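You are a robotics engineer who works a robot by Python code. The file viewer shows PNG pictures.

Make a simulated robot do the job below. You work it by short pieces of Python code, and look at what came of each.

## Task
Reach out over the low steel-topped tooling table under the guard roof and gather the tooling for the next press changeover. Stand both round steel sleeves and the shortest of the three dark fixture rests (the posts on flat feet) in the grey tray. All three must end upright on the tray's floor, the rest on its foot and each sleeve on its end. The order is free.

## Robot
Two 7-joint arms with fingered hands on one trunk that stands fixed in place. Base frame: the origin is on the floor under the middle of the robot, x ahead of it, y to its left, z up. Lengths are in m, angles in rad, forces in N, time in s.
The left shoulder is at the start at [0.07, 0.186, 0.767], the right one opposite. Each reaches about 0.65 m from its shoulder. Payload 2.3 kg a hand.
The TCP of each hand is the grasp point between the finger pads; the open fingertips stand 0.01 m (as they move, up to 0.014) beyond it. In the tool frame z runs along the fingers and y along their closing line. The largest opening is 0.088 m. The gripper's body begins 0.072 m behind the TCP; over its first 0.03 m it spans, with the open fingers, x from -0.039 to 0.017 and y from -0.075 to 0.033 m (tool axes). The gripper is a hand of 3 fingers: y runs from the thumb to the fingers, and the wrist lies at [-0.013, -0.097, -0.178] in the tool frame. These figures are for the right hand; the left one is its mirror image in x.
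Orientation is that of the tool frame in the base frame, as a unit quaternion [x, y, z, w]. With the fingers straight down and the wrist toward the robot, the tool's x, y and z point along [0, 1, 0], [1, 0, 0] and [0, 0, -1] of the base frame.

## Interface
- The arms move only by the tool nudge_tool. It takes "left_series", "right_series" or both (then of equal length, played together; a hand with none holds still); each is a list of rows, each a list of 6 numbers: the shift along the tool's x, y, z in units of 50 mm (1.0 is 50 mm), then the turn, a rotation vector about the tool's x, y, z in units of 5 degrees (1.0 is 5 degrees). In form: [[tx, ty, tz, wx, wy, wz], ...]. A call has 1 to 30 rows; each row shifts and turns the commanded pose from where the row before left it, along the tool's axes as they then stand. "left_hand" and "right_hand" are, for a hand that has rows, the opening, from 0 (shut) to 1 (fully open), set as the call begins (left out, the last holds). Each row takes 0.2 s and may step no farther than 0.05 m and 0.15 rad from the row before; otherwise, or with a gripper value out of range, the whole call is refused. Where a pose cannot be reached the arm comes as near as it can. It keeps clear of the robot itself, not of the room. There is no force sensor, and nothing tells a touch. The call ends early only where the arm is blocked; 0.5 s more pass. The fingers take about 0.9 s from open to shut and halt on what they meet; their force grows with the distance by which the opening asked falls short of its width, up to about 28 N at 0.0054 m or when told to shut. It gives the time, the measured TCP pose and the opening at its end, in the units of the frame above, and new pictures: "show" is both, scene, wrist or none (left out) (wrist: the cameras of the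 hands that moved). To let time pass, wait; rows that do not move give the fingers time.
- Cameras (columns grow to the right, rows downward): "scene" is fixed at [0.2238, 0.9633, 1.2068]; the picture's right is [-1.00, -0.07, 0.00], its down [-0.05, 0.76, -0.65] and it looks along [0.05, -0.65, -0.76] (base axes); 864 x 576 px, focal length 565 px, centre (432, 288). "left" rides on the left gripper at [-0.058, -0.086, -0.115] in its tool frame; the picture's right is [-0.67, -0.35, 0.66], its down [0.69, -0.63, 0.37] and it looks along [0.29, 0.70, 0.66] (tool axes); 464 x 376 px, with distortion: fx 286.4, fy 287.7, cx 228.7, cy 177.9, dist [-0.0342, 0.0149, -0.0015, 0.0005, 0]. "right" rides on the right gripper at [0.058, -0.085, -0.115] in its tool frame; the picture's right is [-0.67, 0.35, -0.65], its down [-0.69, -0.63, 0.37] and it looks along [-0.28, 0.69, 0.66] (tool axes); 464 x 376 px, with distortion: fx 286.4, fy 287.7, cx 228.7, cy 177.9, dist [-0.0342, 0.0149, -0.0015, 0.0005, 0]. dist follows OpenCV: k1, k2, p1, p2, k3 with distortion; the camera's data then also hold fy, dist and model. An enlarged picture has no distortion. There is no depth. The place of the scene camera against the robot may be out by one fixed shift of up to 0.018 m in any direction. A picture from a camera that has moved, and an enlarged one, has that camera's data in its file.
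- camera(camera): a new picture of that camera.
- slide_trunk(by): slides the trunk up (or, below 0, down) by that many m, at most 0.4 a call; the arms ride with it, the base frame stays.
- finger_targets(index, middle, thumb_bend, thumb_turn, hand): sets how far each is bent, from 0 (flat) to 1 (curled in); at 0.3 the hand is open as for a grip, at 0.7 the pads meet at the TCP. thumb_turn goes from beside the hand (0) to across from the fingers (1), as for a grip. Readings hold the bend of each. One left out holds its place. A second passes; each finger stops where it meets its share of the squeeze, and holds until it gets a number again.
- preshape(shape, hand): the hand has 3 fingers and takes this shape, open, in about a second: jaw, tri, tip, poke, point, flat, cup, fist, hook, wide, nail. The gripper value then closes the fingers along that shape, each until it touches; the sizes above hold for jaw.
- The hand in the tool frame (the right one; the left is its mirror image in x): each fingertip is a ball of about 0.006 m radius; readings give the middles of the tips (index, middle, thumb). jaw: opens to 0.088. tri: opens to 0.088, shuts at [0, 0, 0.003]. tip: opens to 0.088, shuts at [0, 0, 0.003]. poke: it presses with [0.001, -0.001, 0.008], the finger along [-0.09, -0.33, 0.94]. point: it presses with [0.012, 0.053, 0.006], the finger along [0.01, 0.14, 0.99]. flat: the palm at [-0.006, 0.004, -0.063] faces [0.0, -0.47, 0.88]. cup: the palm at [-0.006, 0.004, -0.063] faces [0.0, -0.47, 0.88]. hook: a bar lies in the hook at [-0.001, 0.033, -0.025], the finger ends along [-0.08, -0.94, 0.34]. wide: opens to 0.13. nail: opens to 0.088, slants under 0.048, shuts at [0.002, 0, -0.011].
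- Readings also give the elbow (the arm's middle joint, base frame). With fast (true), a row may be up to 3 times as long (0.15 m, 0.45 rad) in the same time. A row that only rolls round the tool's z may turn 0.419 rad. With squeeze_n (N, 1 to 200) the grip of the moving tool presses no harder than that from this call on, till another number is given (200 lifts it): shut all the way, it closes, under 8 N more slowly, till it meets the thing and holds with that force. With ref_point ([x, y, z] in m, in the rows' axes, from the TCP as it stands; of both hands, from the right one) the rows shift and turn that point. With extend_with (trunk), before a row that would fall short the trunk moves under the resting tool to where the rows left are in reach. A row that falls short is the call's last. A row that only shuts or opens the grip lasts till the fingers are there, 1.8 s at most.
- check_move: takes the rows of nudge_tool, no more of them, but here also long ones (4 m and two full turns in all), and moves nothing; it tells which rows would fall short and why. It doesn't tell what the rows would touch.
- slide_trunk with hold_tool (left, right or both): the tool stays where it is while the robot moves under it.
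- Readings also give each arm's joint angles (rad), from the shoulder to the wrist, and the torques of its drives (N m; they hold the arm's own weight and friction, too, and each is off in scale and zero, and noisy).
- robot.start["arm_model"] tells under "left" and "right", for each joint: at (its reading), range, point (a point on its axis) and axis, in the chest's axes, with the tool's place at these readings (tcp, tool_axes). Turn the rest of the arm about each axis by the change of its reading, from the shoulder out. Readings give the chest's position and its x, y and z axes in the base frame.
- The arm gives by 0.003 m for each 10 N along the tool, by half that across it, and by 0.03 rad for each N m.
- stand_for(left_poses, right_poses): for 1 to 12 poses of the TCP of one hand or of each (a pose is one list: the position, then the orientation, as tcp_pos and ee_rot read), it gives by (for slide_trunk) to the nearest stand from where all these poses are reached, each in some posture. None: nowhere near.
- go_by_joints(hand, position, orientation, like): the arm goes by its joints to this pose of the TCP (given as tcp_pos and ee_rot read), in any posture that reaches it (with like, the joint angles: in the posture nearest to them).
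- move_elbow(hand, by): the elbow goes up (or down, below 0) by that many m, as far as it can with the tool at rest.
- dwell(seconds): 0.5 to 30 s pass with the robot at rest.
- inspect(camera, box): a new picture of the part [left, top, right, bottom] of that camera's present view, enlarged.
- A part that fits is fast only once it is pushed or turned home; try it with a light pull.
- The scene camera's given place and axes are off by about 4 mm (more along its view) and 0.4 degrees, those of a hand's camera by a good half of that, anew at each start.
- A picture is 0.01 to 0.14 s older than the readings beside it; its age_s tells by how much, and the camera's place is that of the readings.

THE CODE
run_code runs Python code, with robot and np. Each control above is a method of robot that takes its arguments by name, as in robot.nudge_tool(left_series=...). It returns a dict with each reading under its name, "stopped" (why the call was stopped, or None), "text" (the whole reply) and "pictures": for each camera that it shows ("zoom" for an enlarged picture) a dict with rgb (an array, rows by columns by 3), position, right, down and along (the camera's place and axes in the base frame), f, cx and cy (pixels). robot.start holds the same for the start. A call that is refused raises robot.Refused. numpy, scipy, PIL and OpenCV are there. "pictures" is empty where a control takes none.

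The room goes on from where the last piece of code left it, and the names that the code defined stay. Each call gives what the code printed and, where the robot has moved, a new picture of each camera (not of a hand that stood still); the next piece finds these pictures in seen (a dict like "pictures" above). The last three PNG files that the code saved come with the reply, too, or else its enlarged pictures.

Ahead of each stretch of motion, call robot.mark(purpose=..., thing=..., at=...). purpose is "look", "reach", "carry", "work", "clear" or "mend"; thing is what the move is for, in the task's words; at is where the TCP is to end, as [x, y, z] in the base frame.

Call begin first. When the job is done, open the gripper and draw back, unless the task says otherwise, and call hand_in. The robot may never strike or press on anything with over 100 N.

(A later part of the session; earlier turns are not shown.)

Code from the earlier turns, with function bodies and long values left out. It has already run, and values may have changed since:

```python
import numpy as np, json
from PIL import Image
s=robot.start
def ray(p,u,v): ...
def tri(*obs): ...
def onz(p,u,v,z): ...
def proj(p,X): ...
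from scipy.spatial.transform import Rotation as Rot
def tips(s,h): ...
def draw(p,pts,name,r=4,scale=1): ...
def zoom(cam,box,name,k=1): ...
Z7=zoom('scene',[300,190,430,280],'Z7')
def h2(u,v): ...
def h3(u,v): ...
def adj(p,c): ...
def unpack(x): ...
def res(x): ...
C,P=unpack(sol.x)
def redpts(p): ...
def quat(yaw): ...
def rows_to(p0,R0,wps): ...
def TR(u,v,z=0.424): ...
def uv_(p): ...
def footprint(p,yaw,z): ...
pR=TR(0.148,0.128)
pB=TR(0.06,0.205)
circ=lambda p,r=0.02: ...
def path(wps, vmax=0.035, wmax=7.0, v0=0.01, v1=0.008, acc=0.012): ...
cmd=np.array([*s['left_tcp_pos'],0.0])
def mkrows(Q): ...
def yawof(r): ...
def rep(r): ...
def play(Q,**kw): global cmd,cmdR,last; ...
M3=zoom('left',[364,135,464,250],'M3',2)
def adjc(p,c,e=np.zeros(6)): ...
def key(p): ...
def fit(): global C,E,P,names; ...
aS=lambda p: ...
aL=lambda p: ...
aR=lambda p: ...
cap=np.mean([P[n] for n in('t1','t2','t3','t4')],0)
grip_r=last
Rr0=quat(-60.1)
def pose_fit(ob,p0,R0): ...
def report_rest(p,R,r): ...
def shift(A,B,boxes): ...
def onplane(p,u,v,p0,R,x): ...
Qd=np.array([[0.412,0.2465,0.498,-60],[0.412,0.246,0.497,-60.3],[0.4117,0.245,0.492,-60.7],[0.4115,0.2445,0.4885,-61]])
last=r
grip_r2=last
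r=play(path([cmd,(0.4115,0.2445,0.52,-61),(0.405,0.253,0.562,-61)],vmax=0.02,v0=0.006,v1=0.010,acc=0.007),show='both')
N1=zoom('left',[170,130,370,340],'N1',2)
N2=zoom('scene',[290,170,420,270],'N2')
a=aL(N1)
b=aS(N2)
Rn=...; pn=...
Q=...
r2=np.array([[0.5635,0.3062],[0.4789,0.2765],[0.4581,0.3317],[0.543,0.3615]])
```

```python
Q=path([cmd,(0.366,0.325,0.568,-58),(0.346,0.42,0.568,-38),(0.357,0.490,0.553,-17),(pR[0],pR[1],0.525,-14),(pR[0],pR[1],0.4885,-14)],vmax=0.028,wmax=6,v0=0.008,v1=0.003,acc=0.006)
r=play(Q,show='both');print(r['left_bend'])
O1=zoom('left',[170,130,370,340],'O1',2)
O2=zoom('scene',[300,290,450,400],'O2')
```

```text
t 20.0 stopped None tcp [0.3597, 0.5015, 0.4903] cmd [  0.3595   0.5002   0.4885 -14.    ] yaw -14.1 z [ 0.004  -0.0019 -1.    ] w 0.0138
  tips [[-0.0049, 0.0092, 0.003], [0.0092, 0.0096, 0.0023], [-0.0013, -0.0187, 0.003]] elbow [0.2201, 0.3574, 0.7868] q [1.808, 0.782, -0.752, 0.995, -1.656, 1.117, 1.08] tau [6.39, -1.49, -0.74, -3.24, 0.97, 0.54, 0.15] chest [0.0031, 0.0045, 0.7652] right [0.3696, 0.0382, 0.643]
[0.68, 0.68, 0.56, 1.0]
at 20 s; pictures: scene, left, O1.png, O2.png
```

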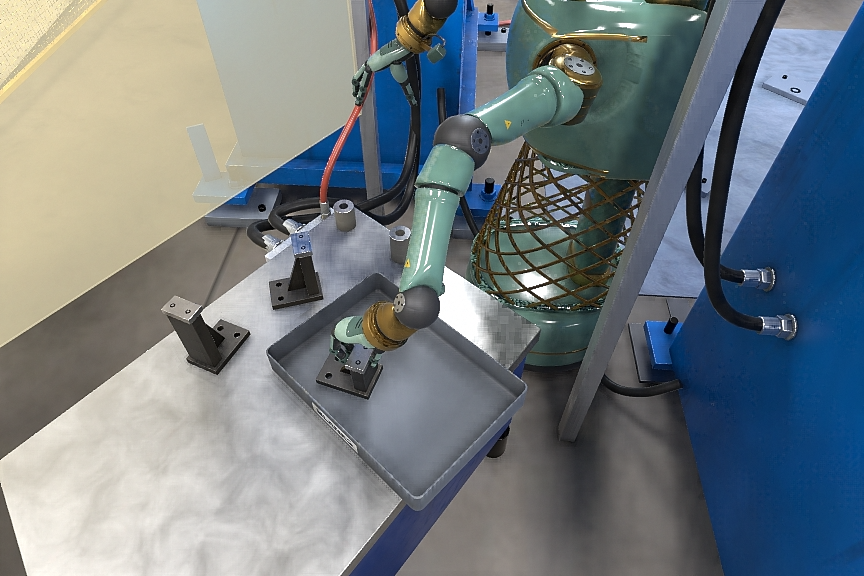

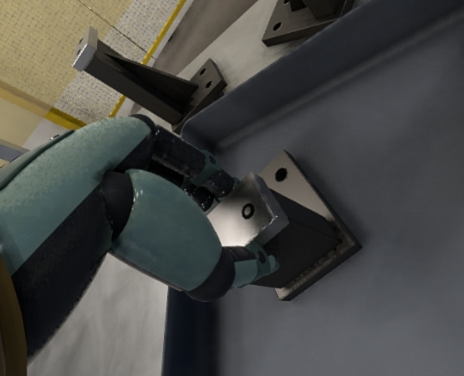

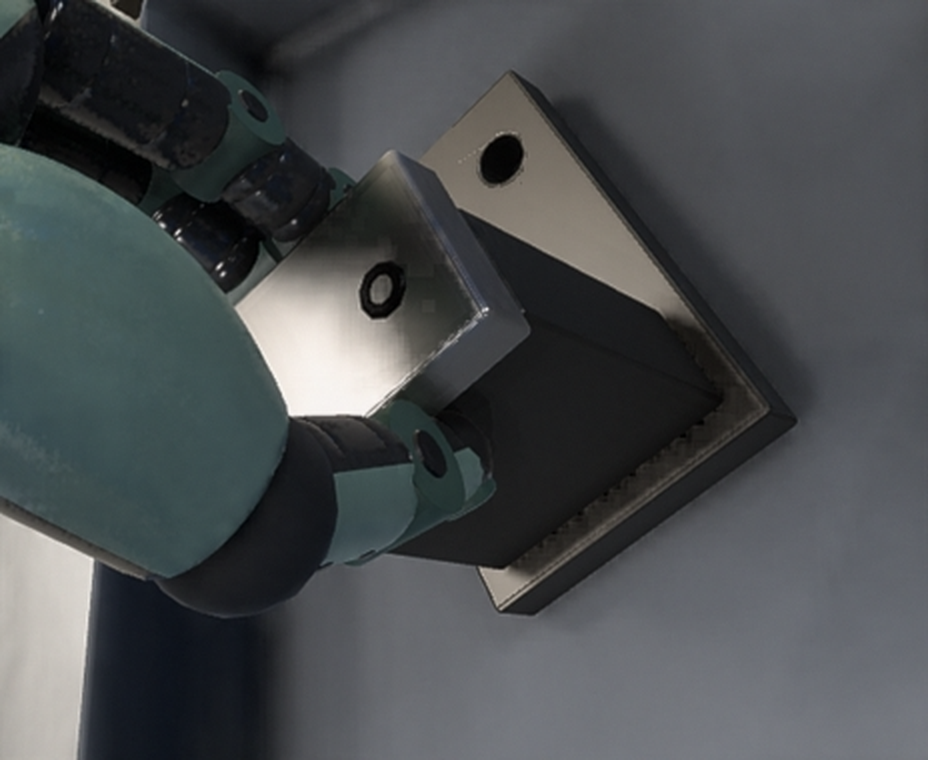

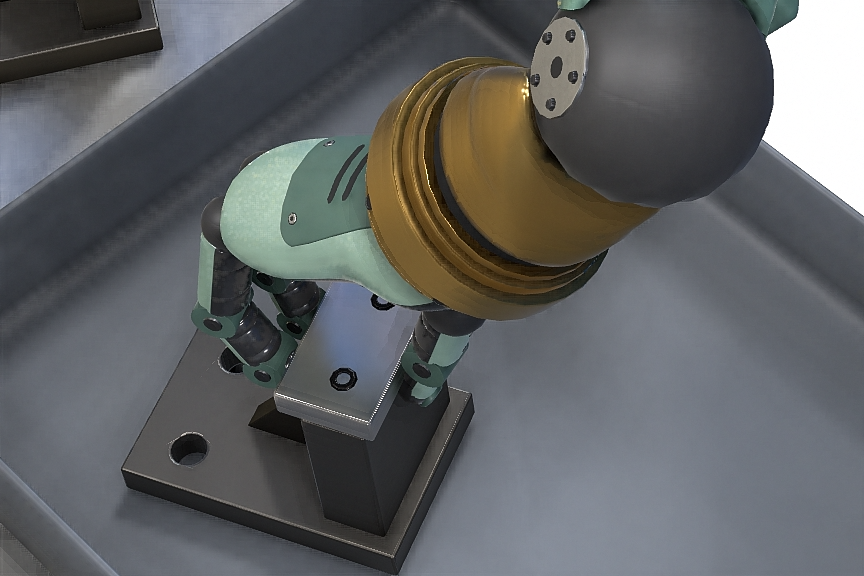

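```python
a=aL(O1);b=aS(O2)
po,Ro=pose_fit([('r1b',a,*h2(383,290)),('t2',a,*h2(391,149)),('t3',a,*h2(486,312)),('f2',a,*h2(511,70)),('f3',a,*h2(769,408)),('f4',a,*h2(499,611)),('f3b',a,*h2(797,422)),('h1b',a,*h2(501,159)),('r1a',b,344,378),('t1',b,274,393),('t4',b,370,423),('f1',b,121,468),('f4',b,395,556),('f3',b,472,393),('h1a',b,188,449)],np.array([.36,.5,.505]),quat(-14))
report_rest(po,Ro,last)
AM=s['arm_model']['left']
def fk(r):
    q=np.array(r['left_joint angles']);R=np.eye(3);t=np.zeros(3);pts=[];axs=[]
    for i in range(7):
        p=R@np.array(AM['point'][i])+t;ax=R@np.array(AM['axis'][i]);pts.append(p);axs.append(ax)
        Ri=Rot.from_rotvec(ax/np.linalg.norm(ax)*(q[i]-AM['at'][i])).as_matrix();R=Ri@R;t=Ri@(t-p)+p
    return np.array(pts),np.array(axs),R@np.array(AM['tcp'])+t
def lever(r,off=(0,0,0)):
    pts,axs,tcp=fk(r);tcp=tcp+Rot.from_quat(r['left_ee_rot']).apply(off);return np.array([np.cross(axs[i],tcp-pts[i])[2] for i in range(7)])
for nm,rr in (('start',s),('grip1',grip_r),('grip2',grip_r2),('now',last)):
    print(nm,lever(rr,(0,0.013,0)),rr['left_joint torques'])
```

```text
res [ 0.  -0.8  0.1 -0.4 -0.3  0.  -0.5 -0.3  0.6 -0.7 -1.8 -0.6 -0.2  0.7
  0.2 -0.6  1.1  1.7  1.3  1.2  0.4  1.5  1.2  0.5  0.1  1.4  1.   0.9
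  1.4  0.7]
cap world [0.3568 0.5014 0.5063] cap in tool [-0.0008 -0.0027 -0.016 ] rot in tool deg [ 0.2919 -2.2558  2.2012] down axis [-0.0112 -0.0386 -0.9992]
tips in rest frame [array([-0.0028,  0.0122,  0.019 ]), array([0.0112, 0.012 , 0.0178]), array([-0.0003, -0.0159,  0.0191])]
foot bottom corners [array([0.3321, 0.474 , 0.4283]), array([0.3489, 0.5316, 0.4259]), array([0.4344, 0.5067, 0.4259]), array([0.4176, 0.4491, 0.4283])]
start [ 0.2266 -0.1456 -0.0907 -0.1943  0.0914  0.046   0.0076] [2.93, -1.59, -0.83, -1.93, 0.32, 0.19, 0.04]
grip1 [ 0.3512 -0.017  -0.0005 -0.1184  0.0562  0.0935  0.0076] [6.46, -0.28, -1.55, -1.8, 0.27, 0.05, 0.09]
grip2 [ 0.3453 -0.0164 -0.0019 -0.1119  0.052   0.0945  0.0073] [9.16, -0.57, -0.52, -2.34, 0.61, 1.13, 0.14]
now [ 0.3008 -0.0731 -0.0012 -0.1682  0.0885  0.0596  0.0075] [6.39, -1.49, -0.74, -3.24, 0.97, 0.54, 0.15]
at 20 s; pictures: none, as the robot has not moved
```

```python
r=play(np.array([[pR[0],pR[1],0.4855,-14]]))
sB=P['sB'].copy();yB=-20
tB=sB-quat(yB).apply([0.0015,-0.001,0])
robot.mark(purpose='clear',thing='shortest fixture rest',at=[float(pR[0]),float(pR[1]),0.53])
Qfull=path([cmd,(pR[0],pR[1],0.525,-14),(0.353,0.46,0.555,-15),(0.335,0.27,0.555,-19),(tB[0],tB[1],0.515,yB)],vmax=0.04,v0=0.012,v1=0.008)
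print(Qfull)
print(robot.check_move(left_series=mkrows(Qfull))['text'])
```

```text
t 20.5 stopped None tcp [0.3587, 0.4995, 0.488] cmd [  0.3595   0.5002   0.4855 -14.    ] yaw -14.1 z [ 0.0072  0.0005 -1.    ] w 0.0143
  tips [[-0.0049, 0.0092, 0.003], [0.0086, 0.0089, 0.0021], [-0.001, -0.0192, 0.002]] elbow [0.2194, 0.3566, 0.7808] q [1.794, 0.789, -0.744, 0.983, -1.653, 1.117, 1.08] tau [5.24, -0.69, -0.97, -2.68, 0.75, -0.08, 0.09] chest [0.0028, 0.003, 0.7663] right [0.3695, 0.0397, 0.6437]
[[  0.3595   0.5002   0.497  -14.    ]
 [  0.3595   0.5002   0.5199 -14.    ]
 [  0.3564   0.4824   0.5469 -14.4512]
 [  0.3513   0.4462   0.555  -15.3186]
 [  0.3472   0.4082   0.555  -16.17  ]
 [  0.3436   0.3701   0.555  -16.9905]
 [  0.3403   0.332    0.555  -17.7828]
 [  0.3371   0.2939   0.555  -18.5438]
 [  0.3338   0.2563   0.5518 -19.2526]
 [  0.3317   0.2318   0.5337 -19.6822]
 [  0.3306   0.2182   0.5203 -19.9103]
 [  0.3302   0.2127   0.515  -20.    ]]
every row is in reach
left fingertips at the last pose, as now bent (base frame): [[0.337, 0.205, 0.513], [0.341, 0.218, 0.514], [0.312, 0.218, 0.514]]
at 20 s; pictures: scene
```

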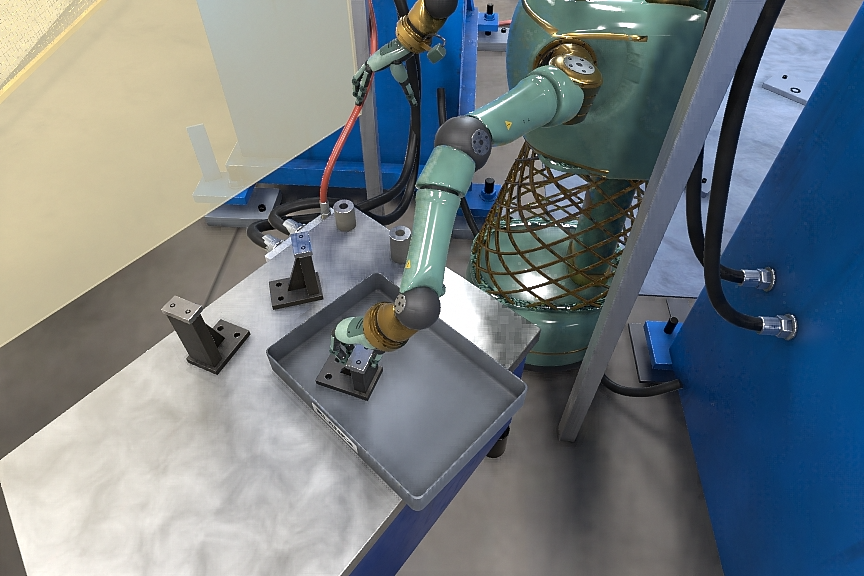

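```python
r=play(np.vstack([cmd,cmd,cmd,Qfull[:2]]),left_hand=0.72) if False else None
robot.mark(purpose='clear',thing='shortest fixture rest',at=[float(pR[0]),float(pR[1]),0.52])
r=play(np.vstack([cmd,cmd,cmd,Qfull[:2]]),left_hand=0.72)
robot.mark(purpose='reach',thing='near steel sleeve',at=[float(tB[0]),float(tB[1]),0.467])
Q=path([cmd,(0.353,0.46,0.548,-15),(0.335,0.27,0.548,-19),(tB[0],tB[1],0.512,yB)],vmax=0.04,v0=0.018,v1=0.008)
r=play(Q,show='both')
B1=zoom('left',[190,140,370,320],'B1',2)
B2=zoom('scene',[290,310,420,410],'B2')
```

```text
t 23.0 stopped None tcp [0.3592, 0.4995, 0.5211] cmd [  0.3595   0.5002   0.5199 -14.    ] yaw -14.0 z [ 0.004  -0.0019 -1.    ] w 0.0611
  tips [[-0.0046, 0.0369, 0.0031], [0.01, 0.037, 0.002], [-0.0002, -0.0387, 0.0014]] elbow [0.2194, 0.3534, 0.808] q [1.927, 0.74, -0.857, 1.059, -1.686, 1.155, 1.108] tau [4.28, -1.67, -0.61, -1.75, 0.23, 0.3, 0.07] chest [0.0024, 0.0027, 0.7662] right [0.3696, 0.0401, 0.6435]
t 25.6 stopped None tcp [0.3295, 0.2132, 0.513] cmd [  0.3302   0.2127   0.512  -20.    ] yaw -19.8 z [-0.0028  0.0005 -1.    ] w 0.0608
  tips [[-0.0046, 0.0369, 0.0031], [0.01, 0.037, 0.002], [-0.0002, -0.0387, 0.0014]] elbow [0.2645, 0.1862, 0.8903] q [2.232, -0.042, -0.429, 2.423, -0.794, 0.983, 0.258] tau [4.64, -0.41, -0.45, -0.47, -0.02, 0.41, 0.05] chest [0.0041, 0.0009, 0.766] right [0.3695, 0.04, 0.6435]
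at 26 s; pictures: scene, left, B1.png, B2.png
```

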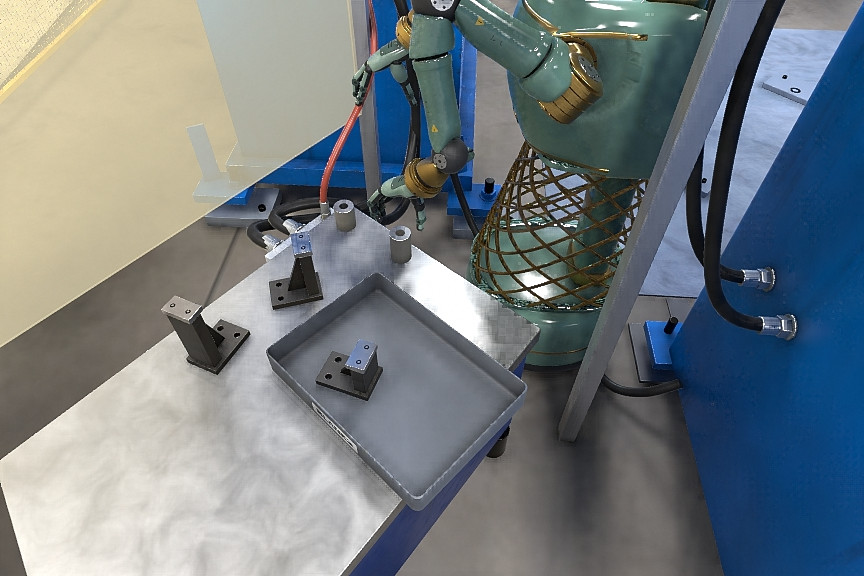

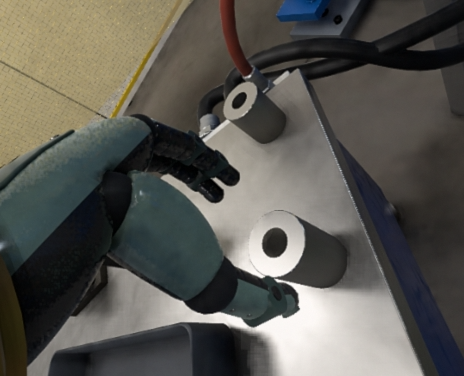

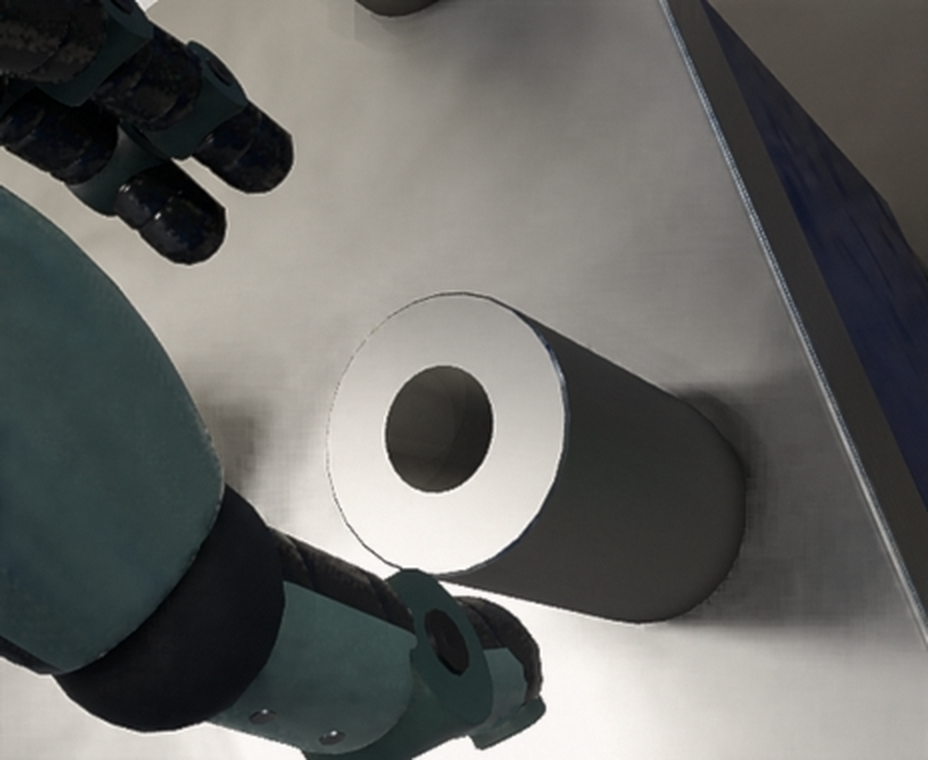

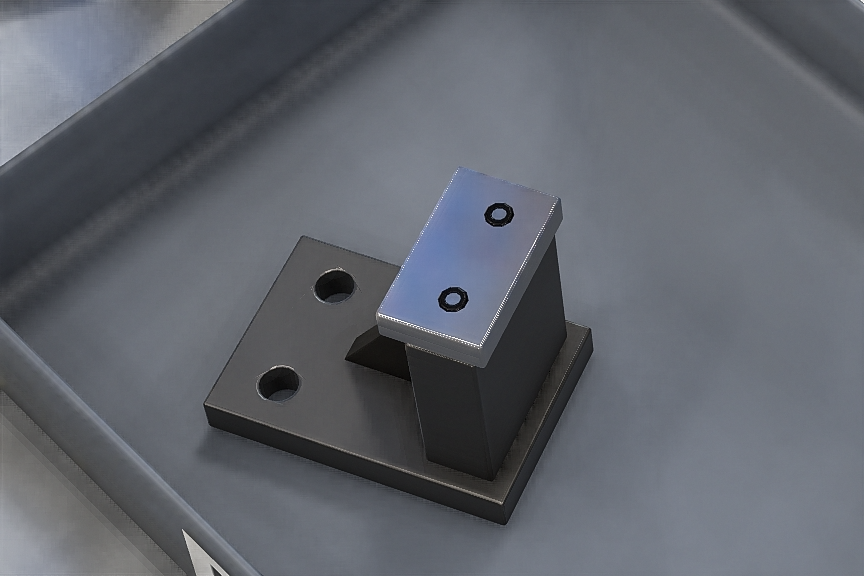

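```python
e=onz(aL(B1),*h2(439,429),sB[2]);print(e,sB,tri((aL(B1),*h2(439,429)),(aL(M3),*h2(737,308)),(aS(Z7),657,274)))
Rt=Rot.from_quat(last['left_ee_rot']);print('in tool',Rt.inv().apply(e-np.array(last['left_tcp_pos'])))
b=aS(B2)
pr,Rr=pose_fit([('r1a',b,453,299),('r1b',b,499,215),('t1',b,377,314),('t4',b,483,347),('t3',b,561,198),('t2',b,459,167),('f1',b,204,404),('f4',b,502,504),('f3',b,591,328),('f2',b,302,236),('h1a',b,278,384),('h1b',b,334,286)],np.array([.36,.5,.505]),quat(-14))
print(pr,Rr.apply([0,0,1]))
tB2=e-quat(yB).apply([0.0015,-0.001,0]);print(tB,tB2)
```

```text
[0.3299 0.2135 0.4844] [0.3298 0.2145 0.4844] (array([0.3301, 0.2139, 0.4839]), [0.0003, 0.0005, 0.0003])
in tool [0.0004 0.0003 0.0286]
res [ 0.4  0.2  0.3 -0.1  0.2 -0.1 -0.8  0.1 -0.2  0.2  0.1 -0.3 -0.2 -0.1
  0.1 -0.1 -0.1 -0.3 -0.1  0.1  0.   0.1  0.1  0.2]
[0.3567 0.5005 0.5072] [ 0.0014  0.0064 -1.    ]
[0.3302 0.2127 0.4844] [0.3303 0.2118 0.4844]
at 26 s; pictures: none, as the robot has not moved
```

```python
r=play(path([cmd,(tB2[0],tB2[1],0.466,yB)],vmax=0.02,v0=0.012,v1=0.006))
r=robot.nudge_tool(left_series=[[0]*6],left_hand=0.0,squeeze_n=20,show='both');last=r;gripB=r;rep(r);print(r['left_bend'])
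B3=zoom('left',[170,130,370,340],'B3',2)
B4=zoom('scene',[340,180,460,280],'B4')
```

```text
t 26.8 stopped None tcp [0.329, 0.2141, 0.4671] cmd [  0.3303   0.2118   0.466  -20.    ] yaw -19.8 z [-0.0016 -0.0012 -1.    ] w 0.0608
  tips [[-0.0046, 0.0369, 0.0031], [0.01, 0.037, 0.002], [-0.0002, -0.0387, 0.0014]] elbow [0.2875, 0.1918, 0.8426] q [2.009, -0.005, -0.379, 2.316, -0.67, 1.065, 0.171] tau [4.65, -0.83, -0.21, 0.27, 0.07, 0.45, 0.0] chest [0.0041, 0.001, 0.766] right [0.3695, 0.04, 0.6436]
t 28.7 stopped None tcp [0.3288, 0.2136, 0.4666] cmd [  0.3303   0.2118   0.466  -20.    ] yaw -19.8 z [-0.0033 -0.0023 -1.    ] w 0.0335
  tips [[-0.0058, 0.0222, 0.0031], [0.0092, 0.0227, 0.0037], [-0.0001, -0.0226, 0.0026]] elbow [0.2854, 0.1925, 0.8422] q [2.007, -0.005, -0.377, 2.316, -0.668, 1.066, 0.169] tau [4.9, -0.27, -0.61, 0.24, 0.12, 0.35, 0.01] chest [0.0043, 0.0009, 0.766] right [0.3696, 0.0401, 0.6435]
[0.56, 0.55, 0.54, 1.0]
at 29 s; pictures: scene, left, B3.png, B4.png
```

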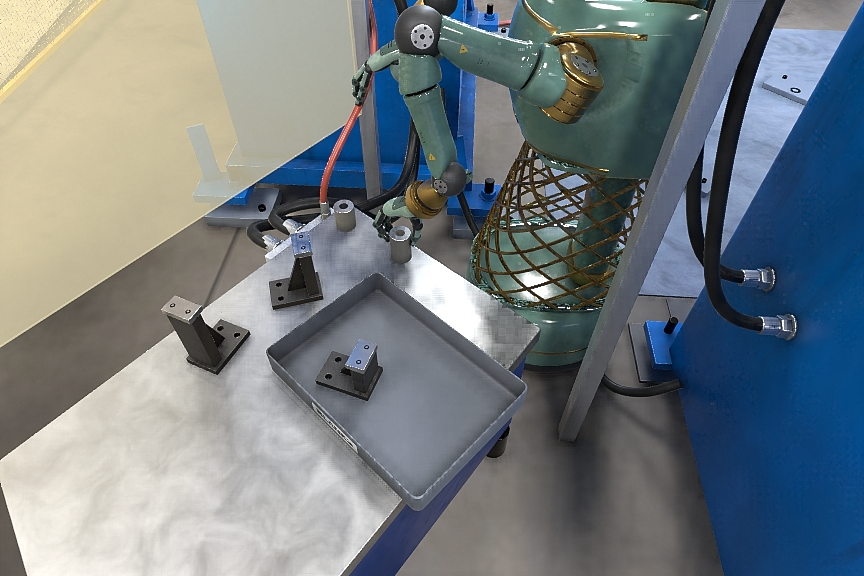

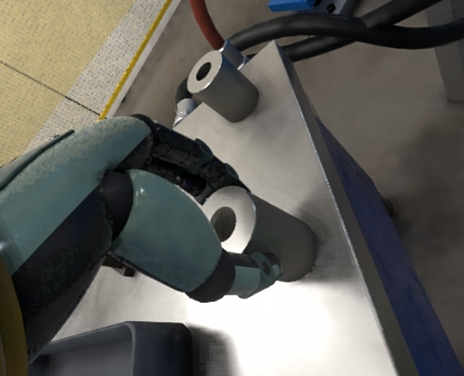

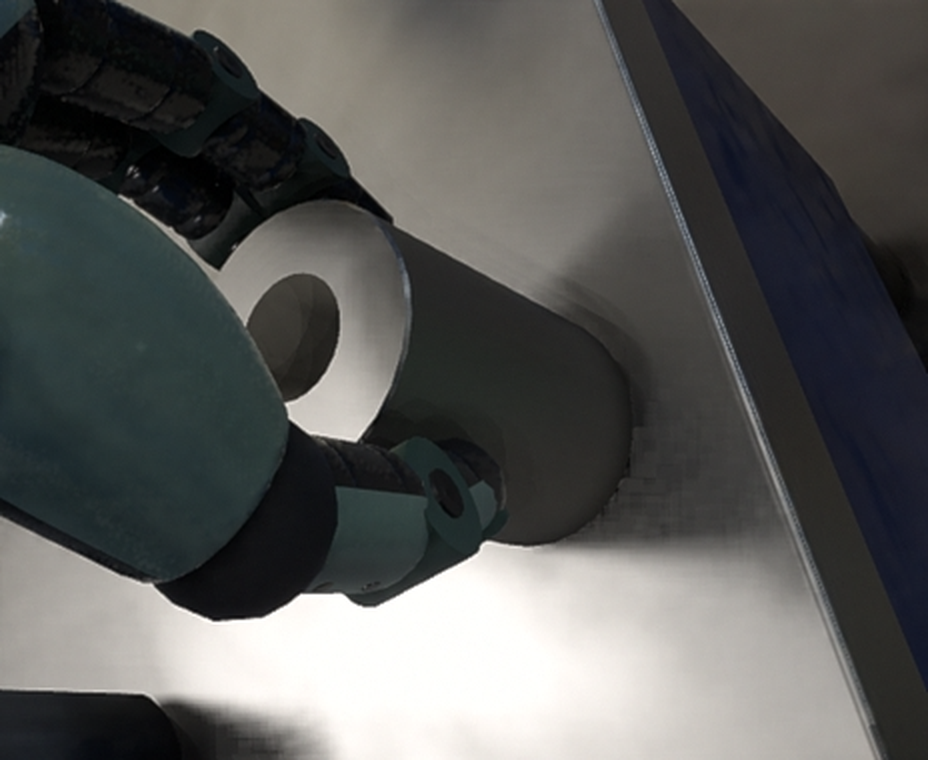

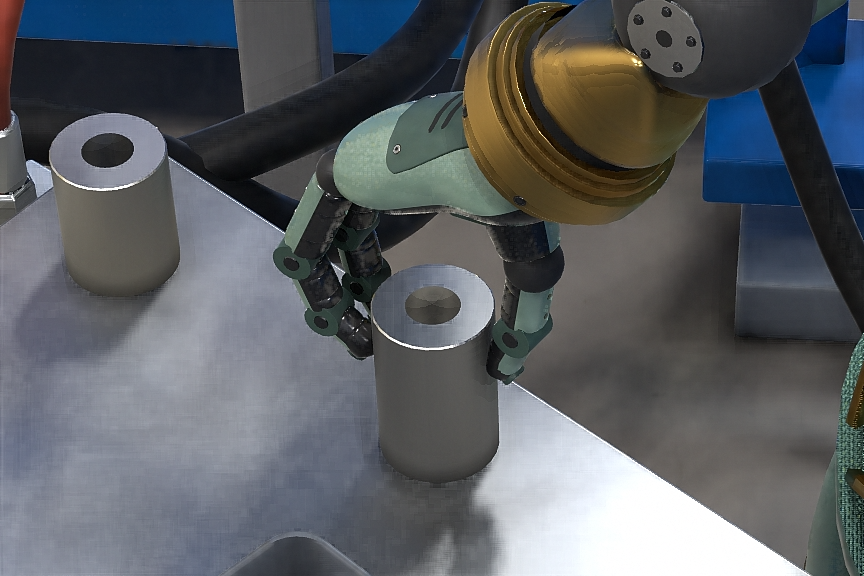

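```python
robot.mark(purpose='carry',thing='near steel sleeve',at=[float(pB[0]),float(pB[1]),0.471])
Q=path([cmd,(cmd[0],cmd[1]+0.002,0.49,yB),(0.322,0.255,0.538,yB)],vmax=0.024,v0=0.006,v1=0.012,acc=0.007)
print(robot.check_move(left_series=mkrows(Q))['text'])
r=play(Q,show='both');print(r['left_bend'])
B5=zoom('left',[170,130,370,340],'B5',2)
B6=zoom('scene',[340,180,460,280],'B6')
```

```text
every row is in reach
left fingertips at the last pose, as now bent (base frame): [[0.34, 0.241, 0.536], [0.346, 0.255, 0.536], [0.3, 0.263, 0.537]]
t 31.1 stopped None tcp [0.3203, 0.2536, 0.5398] cmd [  0.322   0.255   0.538 -20.   ] yaw -19.8 z [-0.0033 -0.0023 -1.    ] w 0.0292
  tips [[-0.0045, 0.0211, 0.0035], [0.0103, 0.0219, 0.0043], [0.0004, -0.0226, 0.0028]] elbow [0.2414, 0.2171, 0.9175] q [2.367, 0.079, -0.613, 2.407, -1.08, 0.932, 0.323] tau [5.24, -0.9, -0.62, -0.68, 0.28, 0.9, 0.04] chest [0.0039, 0.0016, 0.7665] right [0.3697, 0.0401, 0.6434]
[0.56, 0.55, 0.55, 1.0]
at 31 s; pictures: scene, left, B5.png, B6.png
```

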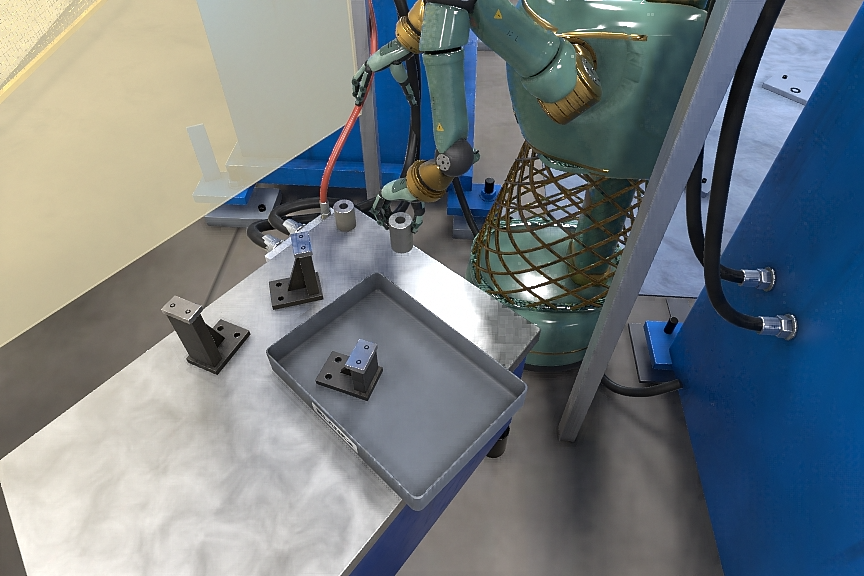

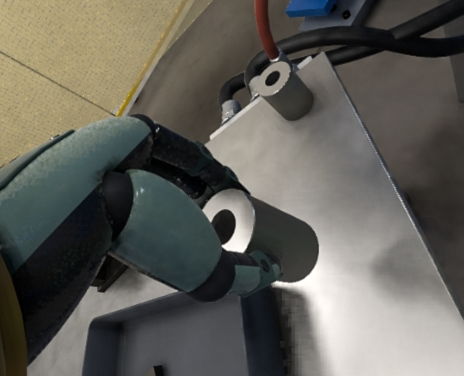

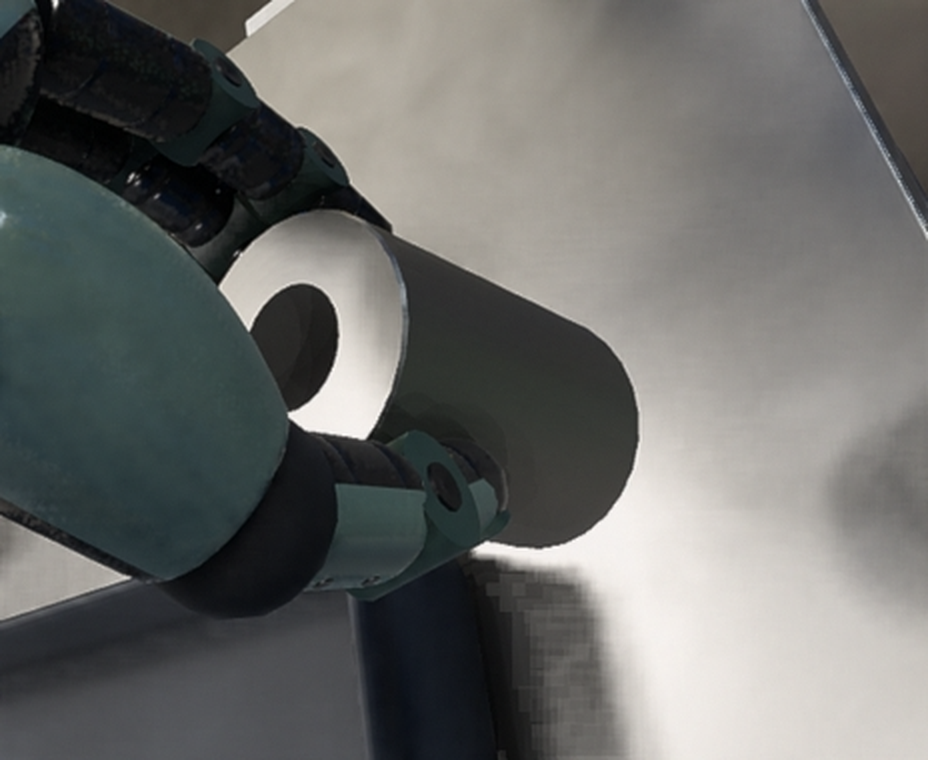

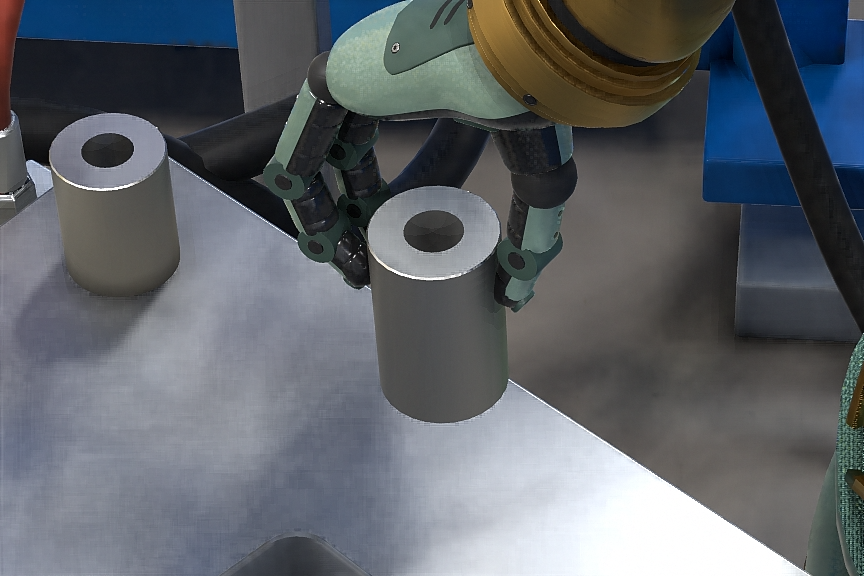

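```python
Q=path([cmd,(0.295,0.335,0.543,yB),(0.262,0.43,0.538,yB),(pB[0]+0.001,pB[1]-0.003,0.505,yB),(pB[0],pB[1],0.4685,yB)],vmax=0.032,v0=0.012,v1=0.003,acc=0.007)
print(np.c_[Q,[uv_(q) for q in Q]])
ck=robot.check_move(left_series=mkrows(Q))['text'];print(ck)
assert 'every row is in reach' in ck
r=play(Q,show='both');print(r['left_bend'],lever(r))
B7=zoom('left',[170,130,370,340],'B7',2)
B8=zoom('scene',[370,290,520,400],'B8')
```

```text
[[  0.3184   0.2657   0.5392 -20.      -0.0578   0.0084]
 [  0.3127   0.2828   0.5407 -20.      -0.0485   0.0237]
 [  0.3048   0.3061   0.5423 -20.      -0.0357   0.0448]
 [  0.2951   0.3348   0.543  -20.      -0.02     0.0708]
 [  0.2852   0.3635   0.5426 -20.      -0.0044   0.0968]
 [  0.2752   0.3922   0.5412 -20.       0.011    0.1229]
 [  0.2652   0.4208   0.539  -20.       0.0265   0.149 ]
 [  0.2556   0.4486   0.5325 -20.       0.0416   0.1743]
 [  0.2475   0.4721   0.517  -20.       0.0543   0.1956]
 [  0.2445   0.4808   0.4969 -20.       0.0591   0.2035]
 [  0.244    0.4822   0.4808 -20.       0.0598   0.2047]
 [  0.2439   0.4825   0.4713 -20.       0.06     0.205 ]
 [  0.2439   0.4825   0.4685 -20.       0.06     0.205 ]]
every row is in reach
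left fingertips at the last pose, as now bent (base frame): [[0.262, 0.47, 0.467], [0.268, 0.484, 0.466], [0.222, 0.49, 0.467]]
t 34.0 stopped None tcp [0.2432, 0.4816, 0.4706] cmd [  0.2439   0.4825   0.4685 -20.    ] yaw -20.0 z [ 0.0061  0.0018 -1.    ] w 0.0295
  tips [[-0.0059, 0.0207, 0.0032], [0.009, 0.0221, 0.0029], [0.0007, -0.0217, 0.0016]] elbow [0.1806, 0.3856, 0.8056] q [2.025, 0.96, -0.887, 1.381, -1.731, 1.164, 0.557] tau [1.97, -2.17, -0.31, -1.34, 0.12, 0.09, 0.07] chest [0.0012, 0.0027, 0.7683] right [0.3693, 0.0398, 0.6436]
[0.57, 0.55, 0.58, 1.0] [ 0.173  -0.1304 -0.0106 -0.1016  0.0444  0.0877  0.0074]
at 34 s; pictures: scene, left, B7.png, B8.png
```

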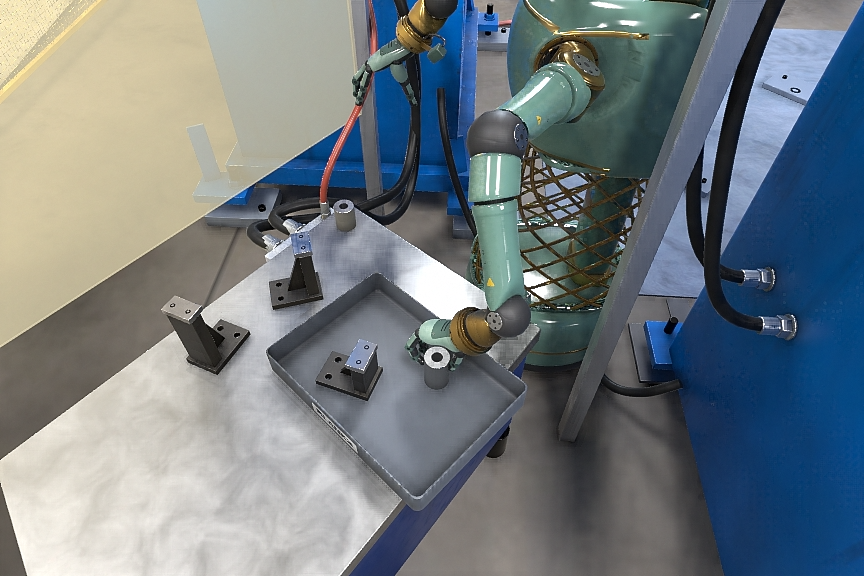

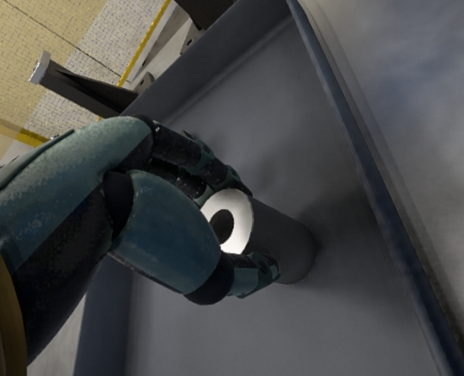

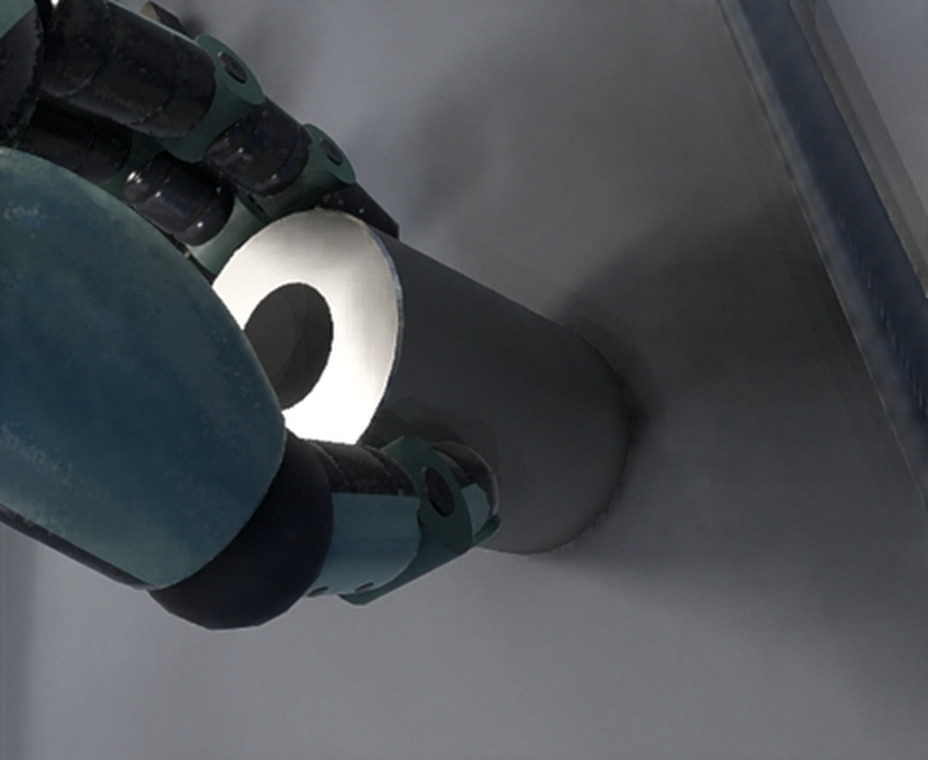

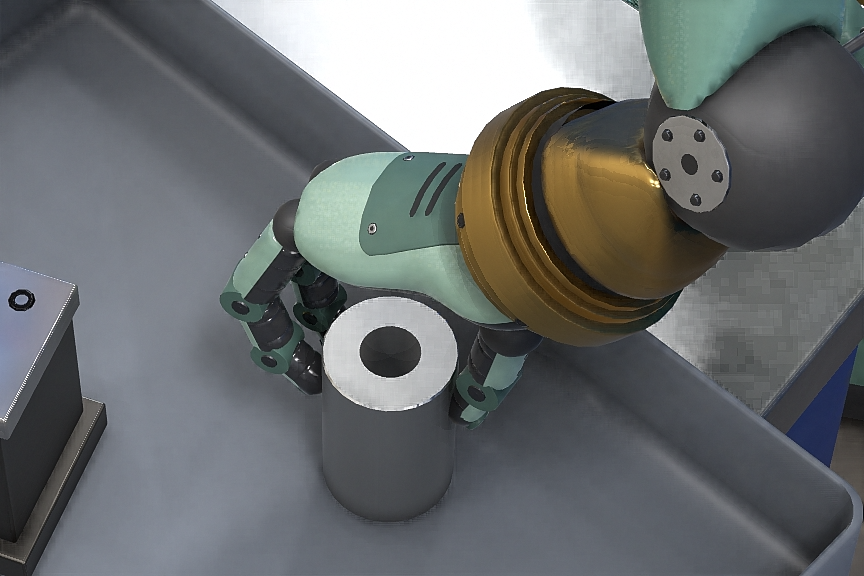

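```python
def fkq(q,AM=AM):
    R=np.eye(3);t=np.zeros(3);pts=[];axs=[]
    for i in range(7):
        p=R@np.array(AM['point'][i])+t;ax=R@np.array(AM['axis'][i]);ax/=np.linalg.norm(ax);pts.append(p);axs.append(ax)
        Ri=Rot.from_rotvec(ax*(q[i]-AM['at'][i])).as_matrix();R=Ri@R;t=Ri@(t-p)+p
    return np.array(pts),np.array(axs),R@np.array(AM['tcp'])+t,Rot.from_matrix(R@np.array(AM['tool_axes']).T)
CH=np.array([0.004,0.002,0.767])
def simulate(q,Q):
    q=np.array(q,float);out=[]
    for w in Q:
        for it in range(40):
            pts,axs,tcp,R=fkq(q);e=np.r_[w[:3]-CH-tcp,(quat(w[3])*R.inv()).as_rotvec()]
            J=np.array([np.r_[np.cross(axs[i],tcp-pts[i]),axs[i]] for i in range(7)]).T
            q=q+0.3*np.linalg.pinv(J)@e
        out.append(q.copy())
    return out
# test the plain least-change model on the last carry
qs=simulate([2.367,0.079,-0.613,2.407,-1.08,0.932,0.323],Q);print(qs[-1],fkq(qs[-1])[0][3]+CH,last['left_joint angles'],last['left_elbow'])
sA=P['sA'].copy()
rcam=np.array([0.284,0.097,0.757]);rw=np.array([0.273,0.027,0.822])
def segd(p,a,b):
    t=np.clip((p-a)@(b-a)/((b-a)@(b-a)),0,1);return np.linalg.norm(p-a-t*(b-a))
for yA in (-90,-75):
    tA=sA-quat(yA).apply([0.0015,-0.001,0])
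    QA=path([cmd,(pB[0],pB[1],0.512,yB),(0.29,0.38,0.545,-38),(0.405,0.20,0.535,yA+12),(tA[0],tA[1],0.498,yA),(tA[0],tA[1],0.456,yA)],vmax=0.04)
    print(yA,robot.check_move(left_series=mkrows(QA))['text'])
    for w,q in list(zip(QA,simulate(last['left_joint angles'],QA)))[5:]:
        pts=fkq(q)[0]+CH
        print(w,'elbow',pts[3],'cam-upper %.3f cam-fore %.3f'%(segd(rcam,pts[1],pts[3]),min(segd(rcam,pts[3],pts[4]),segd(rcam,pts[4],pts[5]))),'rw %.3f'%min(segd(rw,pts[1],pts[3]),segd(rw,pts[4],pts[5])),np.round(q,2))
```

```text
[ 2.0128  0.9779 -0.8576  1.3538 -1.7602  1.1468  0.5797] [0.1802 0.3859 0.8029] [2.025, 0.96, -0.887, 1.381, -1.731, 1.164, 0.557] [0.1806, 0.3856, 0.8056]
-90 every row is in reach
left fingertips at the last pose, as now bent (base frame): [[0.442, 0.113, 0.454], [0.457, 0.111, 0.454], [0.449, 0.155, 0.455]]
[  0.294    0.3725   0.545  -39.4934] elbow [0.2347 0.302  0.8807] cam-upper 0.208 cam-fore 0.244 rw 0.247 [ 2.24  0.45 -0.97  1.84 -1.79  1.22  0.44]
[  0.3117   0.3416   0.5446 -46.0248] elbow [0.2449 0.2823 0.8838] cam-upper 0.199 cam-fore 0.228 rw 0.237 [ 2.23  0.35 -0.88  1.86 -1.79  1.19  0.42]
[  0.3296   0.3129   0.5437 -52.5562] elbow [0.254  0.2633 0.884 ] cam-upper 0.188 cam-fore 0.211 rw 0.226 [ 2.21  0.27 -0.8   1.86 -1.8   1.18  0.43]
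[  0.348    0.2851   0.5424 -59.0877] elbow [0.2622 0.2447 0.8816] cam-upper 0.177 cam-fore 0.194 rw 0.213 [ 2.18  0.19 -0.71  1.82 -1.81  1.18  0.46]
[  0.3668   0.2573   0.5405 -65.6191] elbow [0.2697 0.2266 0.8765] cam-upper 0.164 cam-fore 0.177 rw 0.199 [ 2.15  0.12 -0.64  1.75 -1.82  1.18  0.5 ]
[  0.3865   0.2283   0.538  -72.1505] elbow [0.2766 0.2089 0.8685] cam-upper 0.149 cam-fore 0.158 rw 0.183 [ 2.11  0.04 -0.57  1.65 -1.84  1.19  0.55]
[  0.4067   0.1973   0.5346 -78.5148] elbow [0.283  0.1919 0.857 ] cam-upper 0.132 cam-fore 0.137 rw 0.167 [ 2.06 -0.02 -0.52  1.52 -1.86  1.21  0.63]
[  0.4262   0.1668   0.5261 -84.1023] elbow [0.2896 0.1782 0.8393] cam-upper 0.112 cam-fore 0.116 rw 0.152 [ 1.98 -0.08 -0.47  1.36 -1.88  1.22  0.71]
[  0.4441   0.1387   0.5097 -89.0011] elbow [0.2963 0.1698 0.8122] cam-upper 0.090 cam-fore 0.092 rw 0.145 [ 1.86 -0.12 -0.45  1.14 -1.9   1.24  0.8 ]
[  0.4479   0.1329   0.4821 -90.    ] elbow [0.3    0.1722 0.7867] cam-upper 0.081 cam-fore 0.082 rw 0.151 [ 1.74 -0.1  -0.43  1.03 -1.9   1.22  0.81]
[  0.4479   0.1329   0.4635 -90.    ] elbow [0.301  0.1755 0.7707] cam-upper 0.080 cam-fore 0.081 rw 0.158 [ 1.67 -0.09 -0.43  0.96 -1.89  1.2   0.81]
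[  0.4479   0.1329   0.456  -90.    ] elbow [0.3011 0.1769 0.7639] cam-upper 0.081 cam-fore 0.082 rw 0.162 [ 1.64 -0.08 -0.43  0.93 -1.89  1.19  0.81]
-75 every row is in reach
left fingertips at the last pose, as now bent (base frame): [[0.447, 0.112, 0.454], [0.462, 0.114, 0.454], [0.443, 0.154, 0.455]]
[  0.2978   0.3655   0.5449 -40.2121] elbow [0.2368 0.2974 0.8822] cam-upper 0.206 cam-fore 0.241 rw 0.245 [ 2.24  0.42 -0.95  1.85 -1.78  1.21  0.43]
[  0.3176   0.3319   0.5443 -44.9684] elbow [0.2469 0.2751 0.8864] cam-upper 0.196 cam-fore 0.223 rw 0.233 [ 2.23  0.32 -0.85  1.9  -1.76  1.17  0.43]
[  0.3387   0.299    0.5431 -49.3076] elbow [0.2557 0.2526 0.8878] cam-upper 0.184 cam-fore 0.205 rw 0.220 [ 2.22  0.22 -0.76  1.91 -1.73  1.13  0.46]
[  0.3604   0.2667   0.5412 -53.5159] elbow [0.2633 0.2306 0.886 ] cam-upper 0.171 cam-fore 0.186 rw 0.204 [ 2.2   0.13 -0.66  1.88 -1.7   1.1   0.51]
[  0.3823   0.2344   0.5386 -57.8711] elbow [0.2698 0.2097 0.8811] cam-upper 0.157 cam-fore 0.166 rw 0.187 [ 2.17  0.05 -0.58  1.82 -1.69  1.08  0.57]
[  0.4037   0.202    0.5352 -62.6869] elbow [0.2758 0.1904 0.8726] cam-upper 0.141 cam-fore 0.145 rw 0.169 [ 2.13 -0.03 -0.51  1.72 -1.69  1.07  0.65]
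[  0.4243   0.1698   0.5274 -68.1816] elbow [0.2825 0.1745 0.8576] cam-upper 0.122 cam-fore 0.123 rw 0.151 [ 2.06 -0.1  -0.45  1.57 -1.71  1.07  0.74]
[  0.4434   0.14     0.5113 -73.6078] elbow [0.2904 0.1635 0.8334] cam-upper 0.099 cam-fore 0.100 rw 0.138 [ 1.95 -0.14 -0.42  1.38 -1.74  1.08  0.82]
[  0.4482   0.1325   0.4833 -75.    ] elbow [0.2966 0.1649 0.8085] cam-upper 0.085 cam-fore 0.086 rw 0.140 [ 1.84 -0.13 -0.4   1.27 -1.73  1.05  0.82]
[  0.4482   0.1325   0.4638 -75.    ] elbow [0.2992 0.1681 0.7927] cam-upper 0.080 cam-fore 0.081 rw 0.146 [ 1.77 -0.12 -0.39  1.22 -1.72  1.03  0.81]
[  0.4482   0.1325   0.456  -75.    ] elbow [0.2999 0.1694 0.7861] cam-upper 0.079 cam-fore 0.080 rw 0.149 [ 1.74 -0.11 -0.39  1.19 -1.72  1.02  0.8 ]
at 34 s; pictures: scene
```

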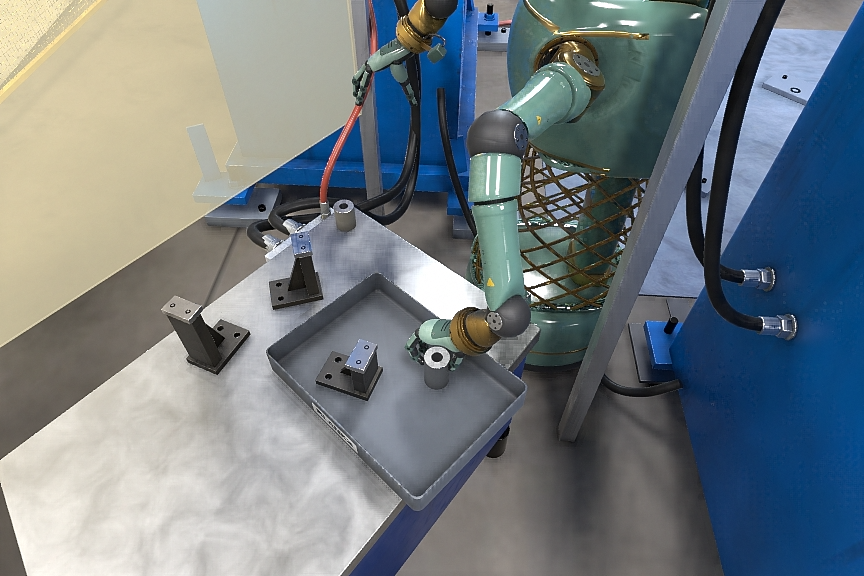

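```python
yA=-88;tA=sA-quat(yA).apply([0.0015,-0.001,0])
robot.mark(purpose='clear',thing='near steel sleeve',at=[float(pB[0]),float(pB[1]),0.51])
up=np.array([[pB[0],pB[1],z,yB] for z in (0.482,0.508)])
r=play(np.vstack([cmd,cmd,cmd,up]),left_hand=0.70)
robot.mark(purpose='reach',thing='far steel sleeve',at=[float(tA[0]),float(tA[1]),0.457])
Q=path([cmd,(0.256,0.455,0.535,-24),(0.295,0.375,0.545,-40),(0.41,0.195,0.535,-78),(tA[0],tA[1]+0.002,0.502,yA)],vmax=0.04,v0=0.018,v1=0.008)
r=play(Q,show='both')
A1=zoom('left',[170,110,370,330],'A1',2)
A2=zoom('scene',[280,20,520,260],'A2')
A3=robot.camera(camera='right')['pictures']['right'];Image.fromarray(A3['rgb']).save('A3.png')
```

```text
t 36.5 stopped None tcp [0.2426, 0.4822, 0.5074] cmd [  0.2439   0.4825   0.508  -20.    ] yaw -20.0 z [ 0.0028 -0.0005 -1.    ] w 0.0607
  tips [[-0.005, 0.037, 0.003], [0.0101, 0.0371, 0.004], [-0.0004, -0.0375, 0.0016]] elbow [0.1897, 0.37, 0.8335] q [2.142, 0.857, -1.061, 1.466, -1.731, 1.251, 0.586] tau [2.43, -3.11, -0.66, -1.48, 0.13, 0.4, 0.09] chest [0.0017, 0.0031, 0.7682] right [0.3695, 0.0399, 0.6436]
t 40.3 stopped None tcp [0.4486, 0.135, 0.5031] cmd [  0.4479   0.1349   0.502  -88.    ] yaw -88.1 z [-0.004  -0.0001 -1.    ] w 0.0607
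  tips [[-0.005, 0.037, 0.003], [0.0101, 0.0371, 0.004], [-0.0004, -0.0375, 0.0016]] elbow [0.2975, 0.1695, 0.8087] q [1.836, -0.129, -0.459, 1.126, -1.874, 1.23, 0.812] tau [7.45, -0.5, -0.32, -1.71, 0.32, 0.24, 0.05] chest [0.0047, 0.0005, 0.7692] right [0.3696, 0.04, 0.6435]
at 40 s; pictures: scene, left, A1.png, A2.png, A3.png
```

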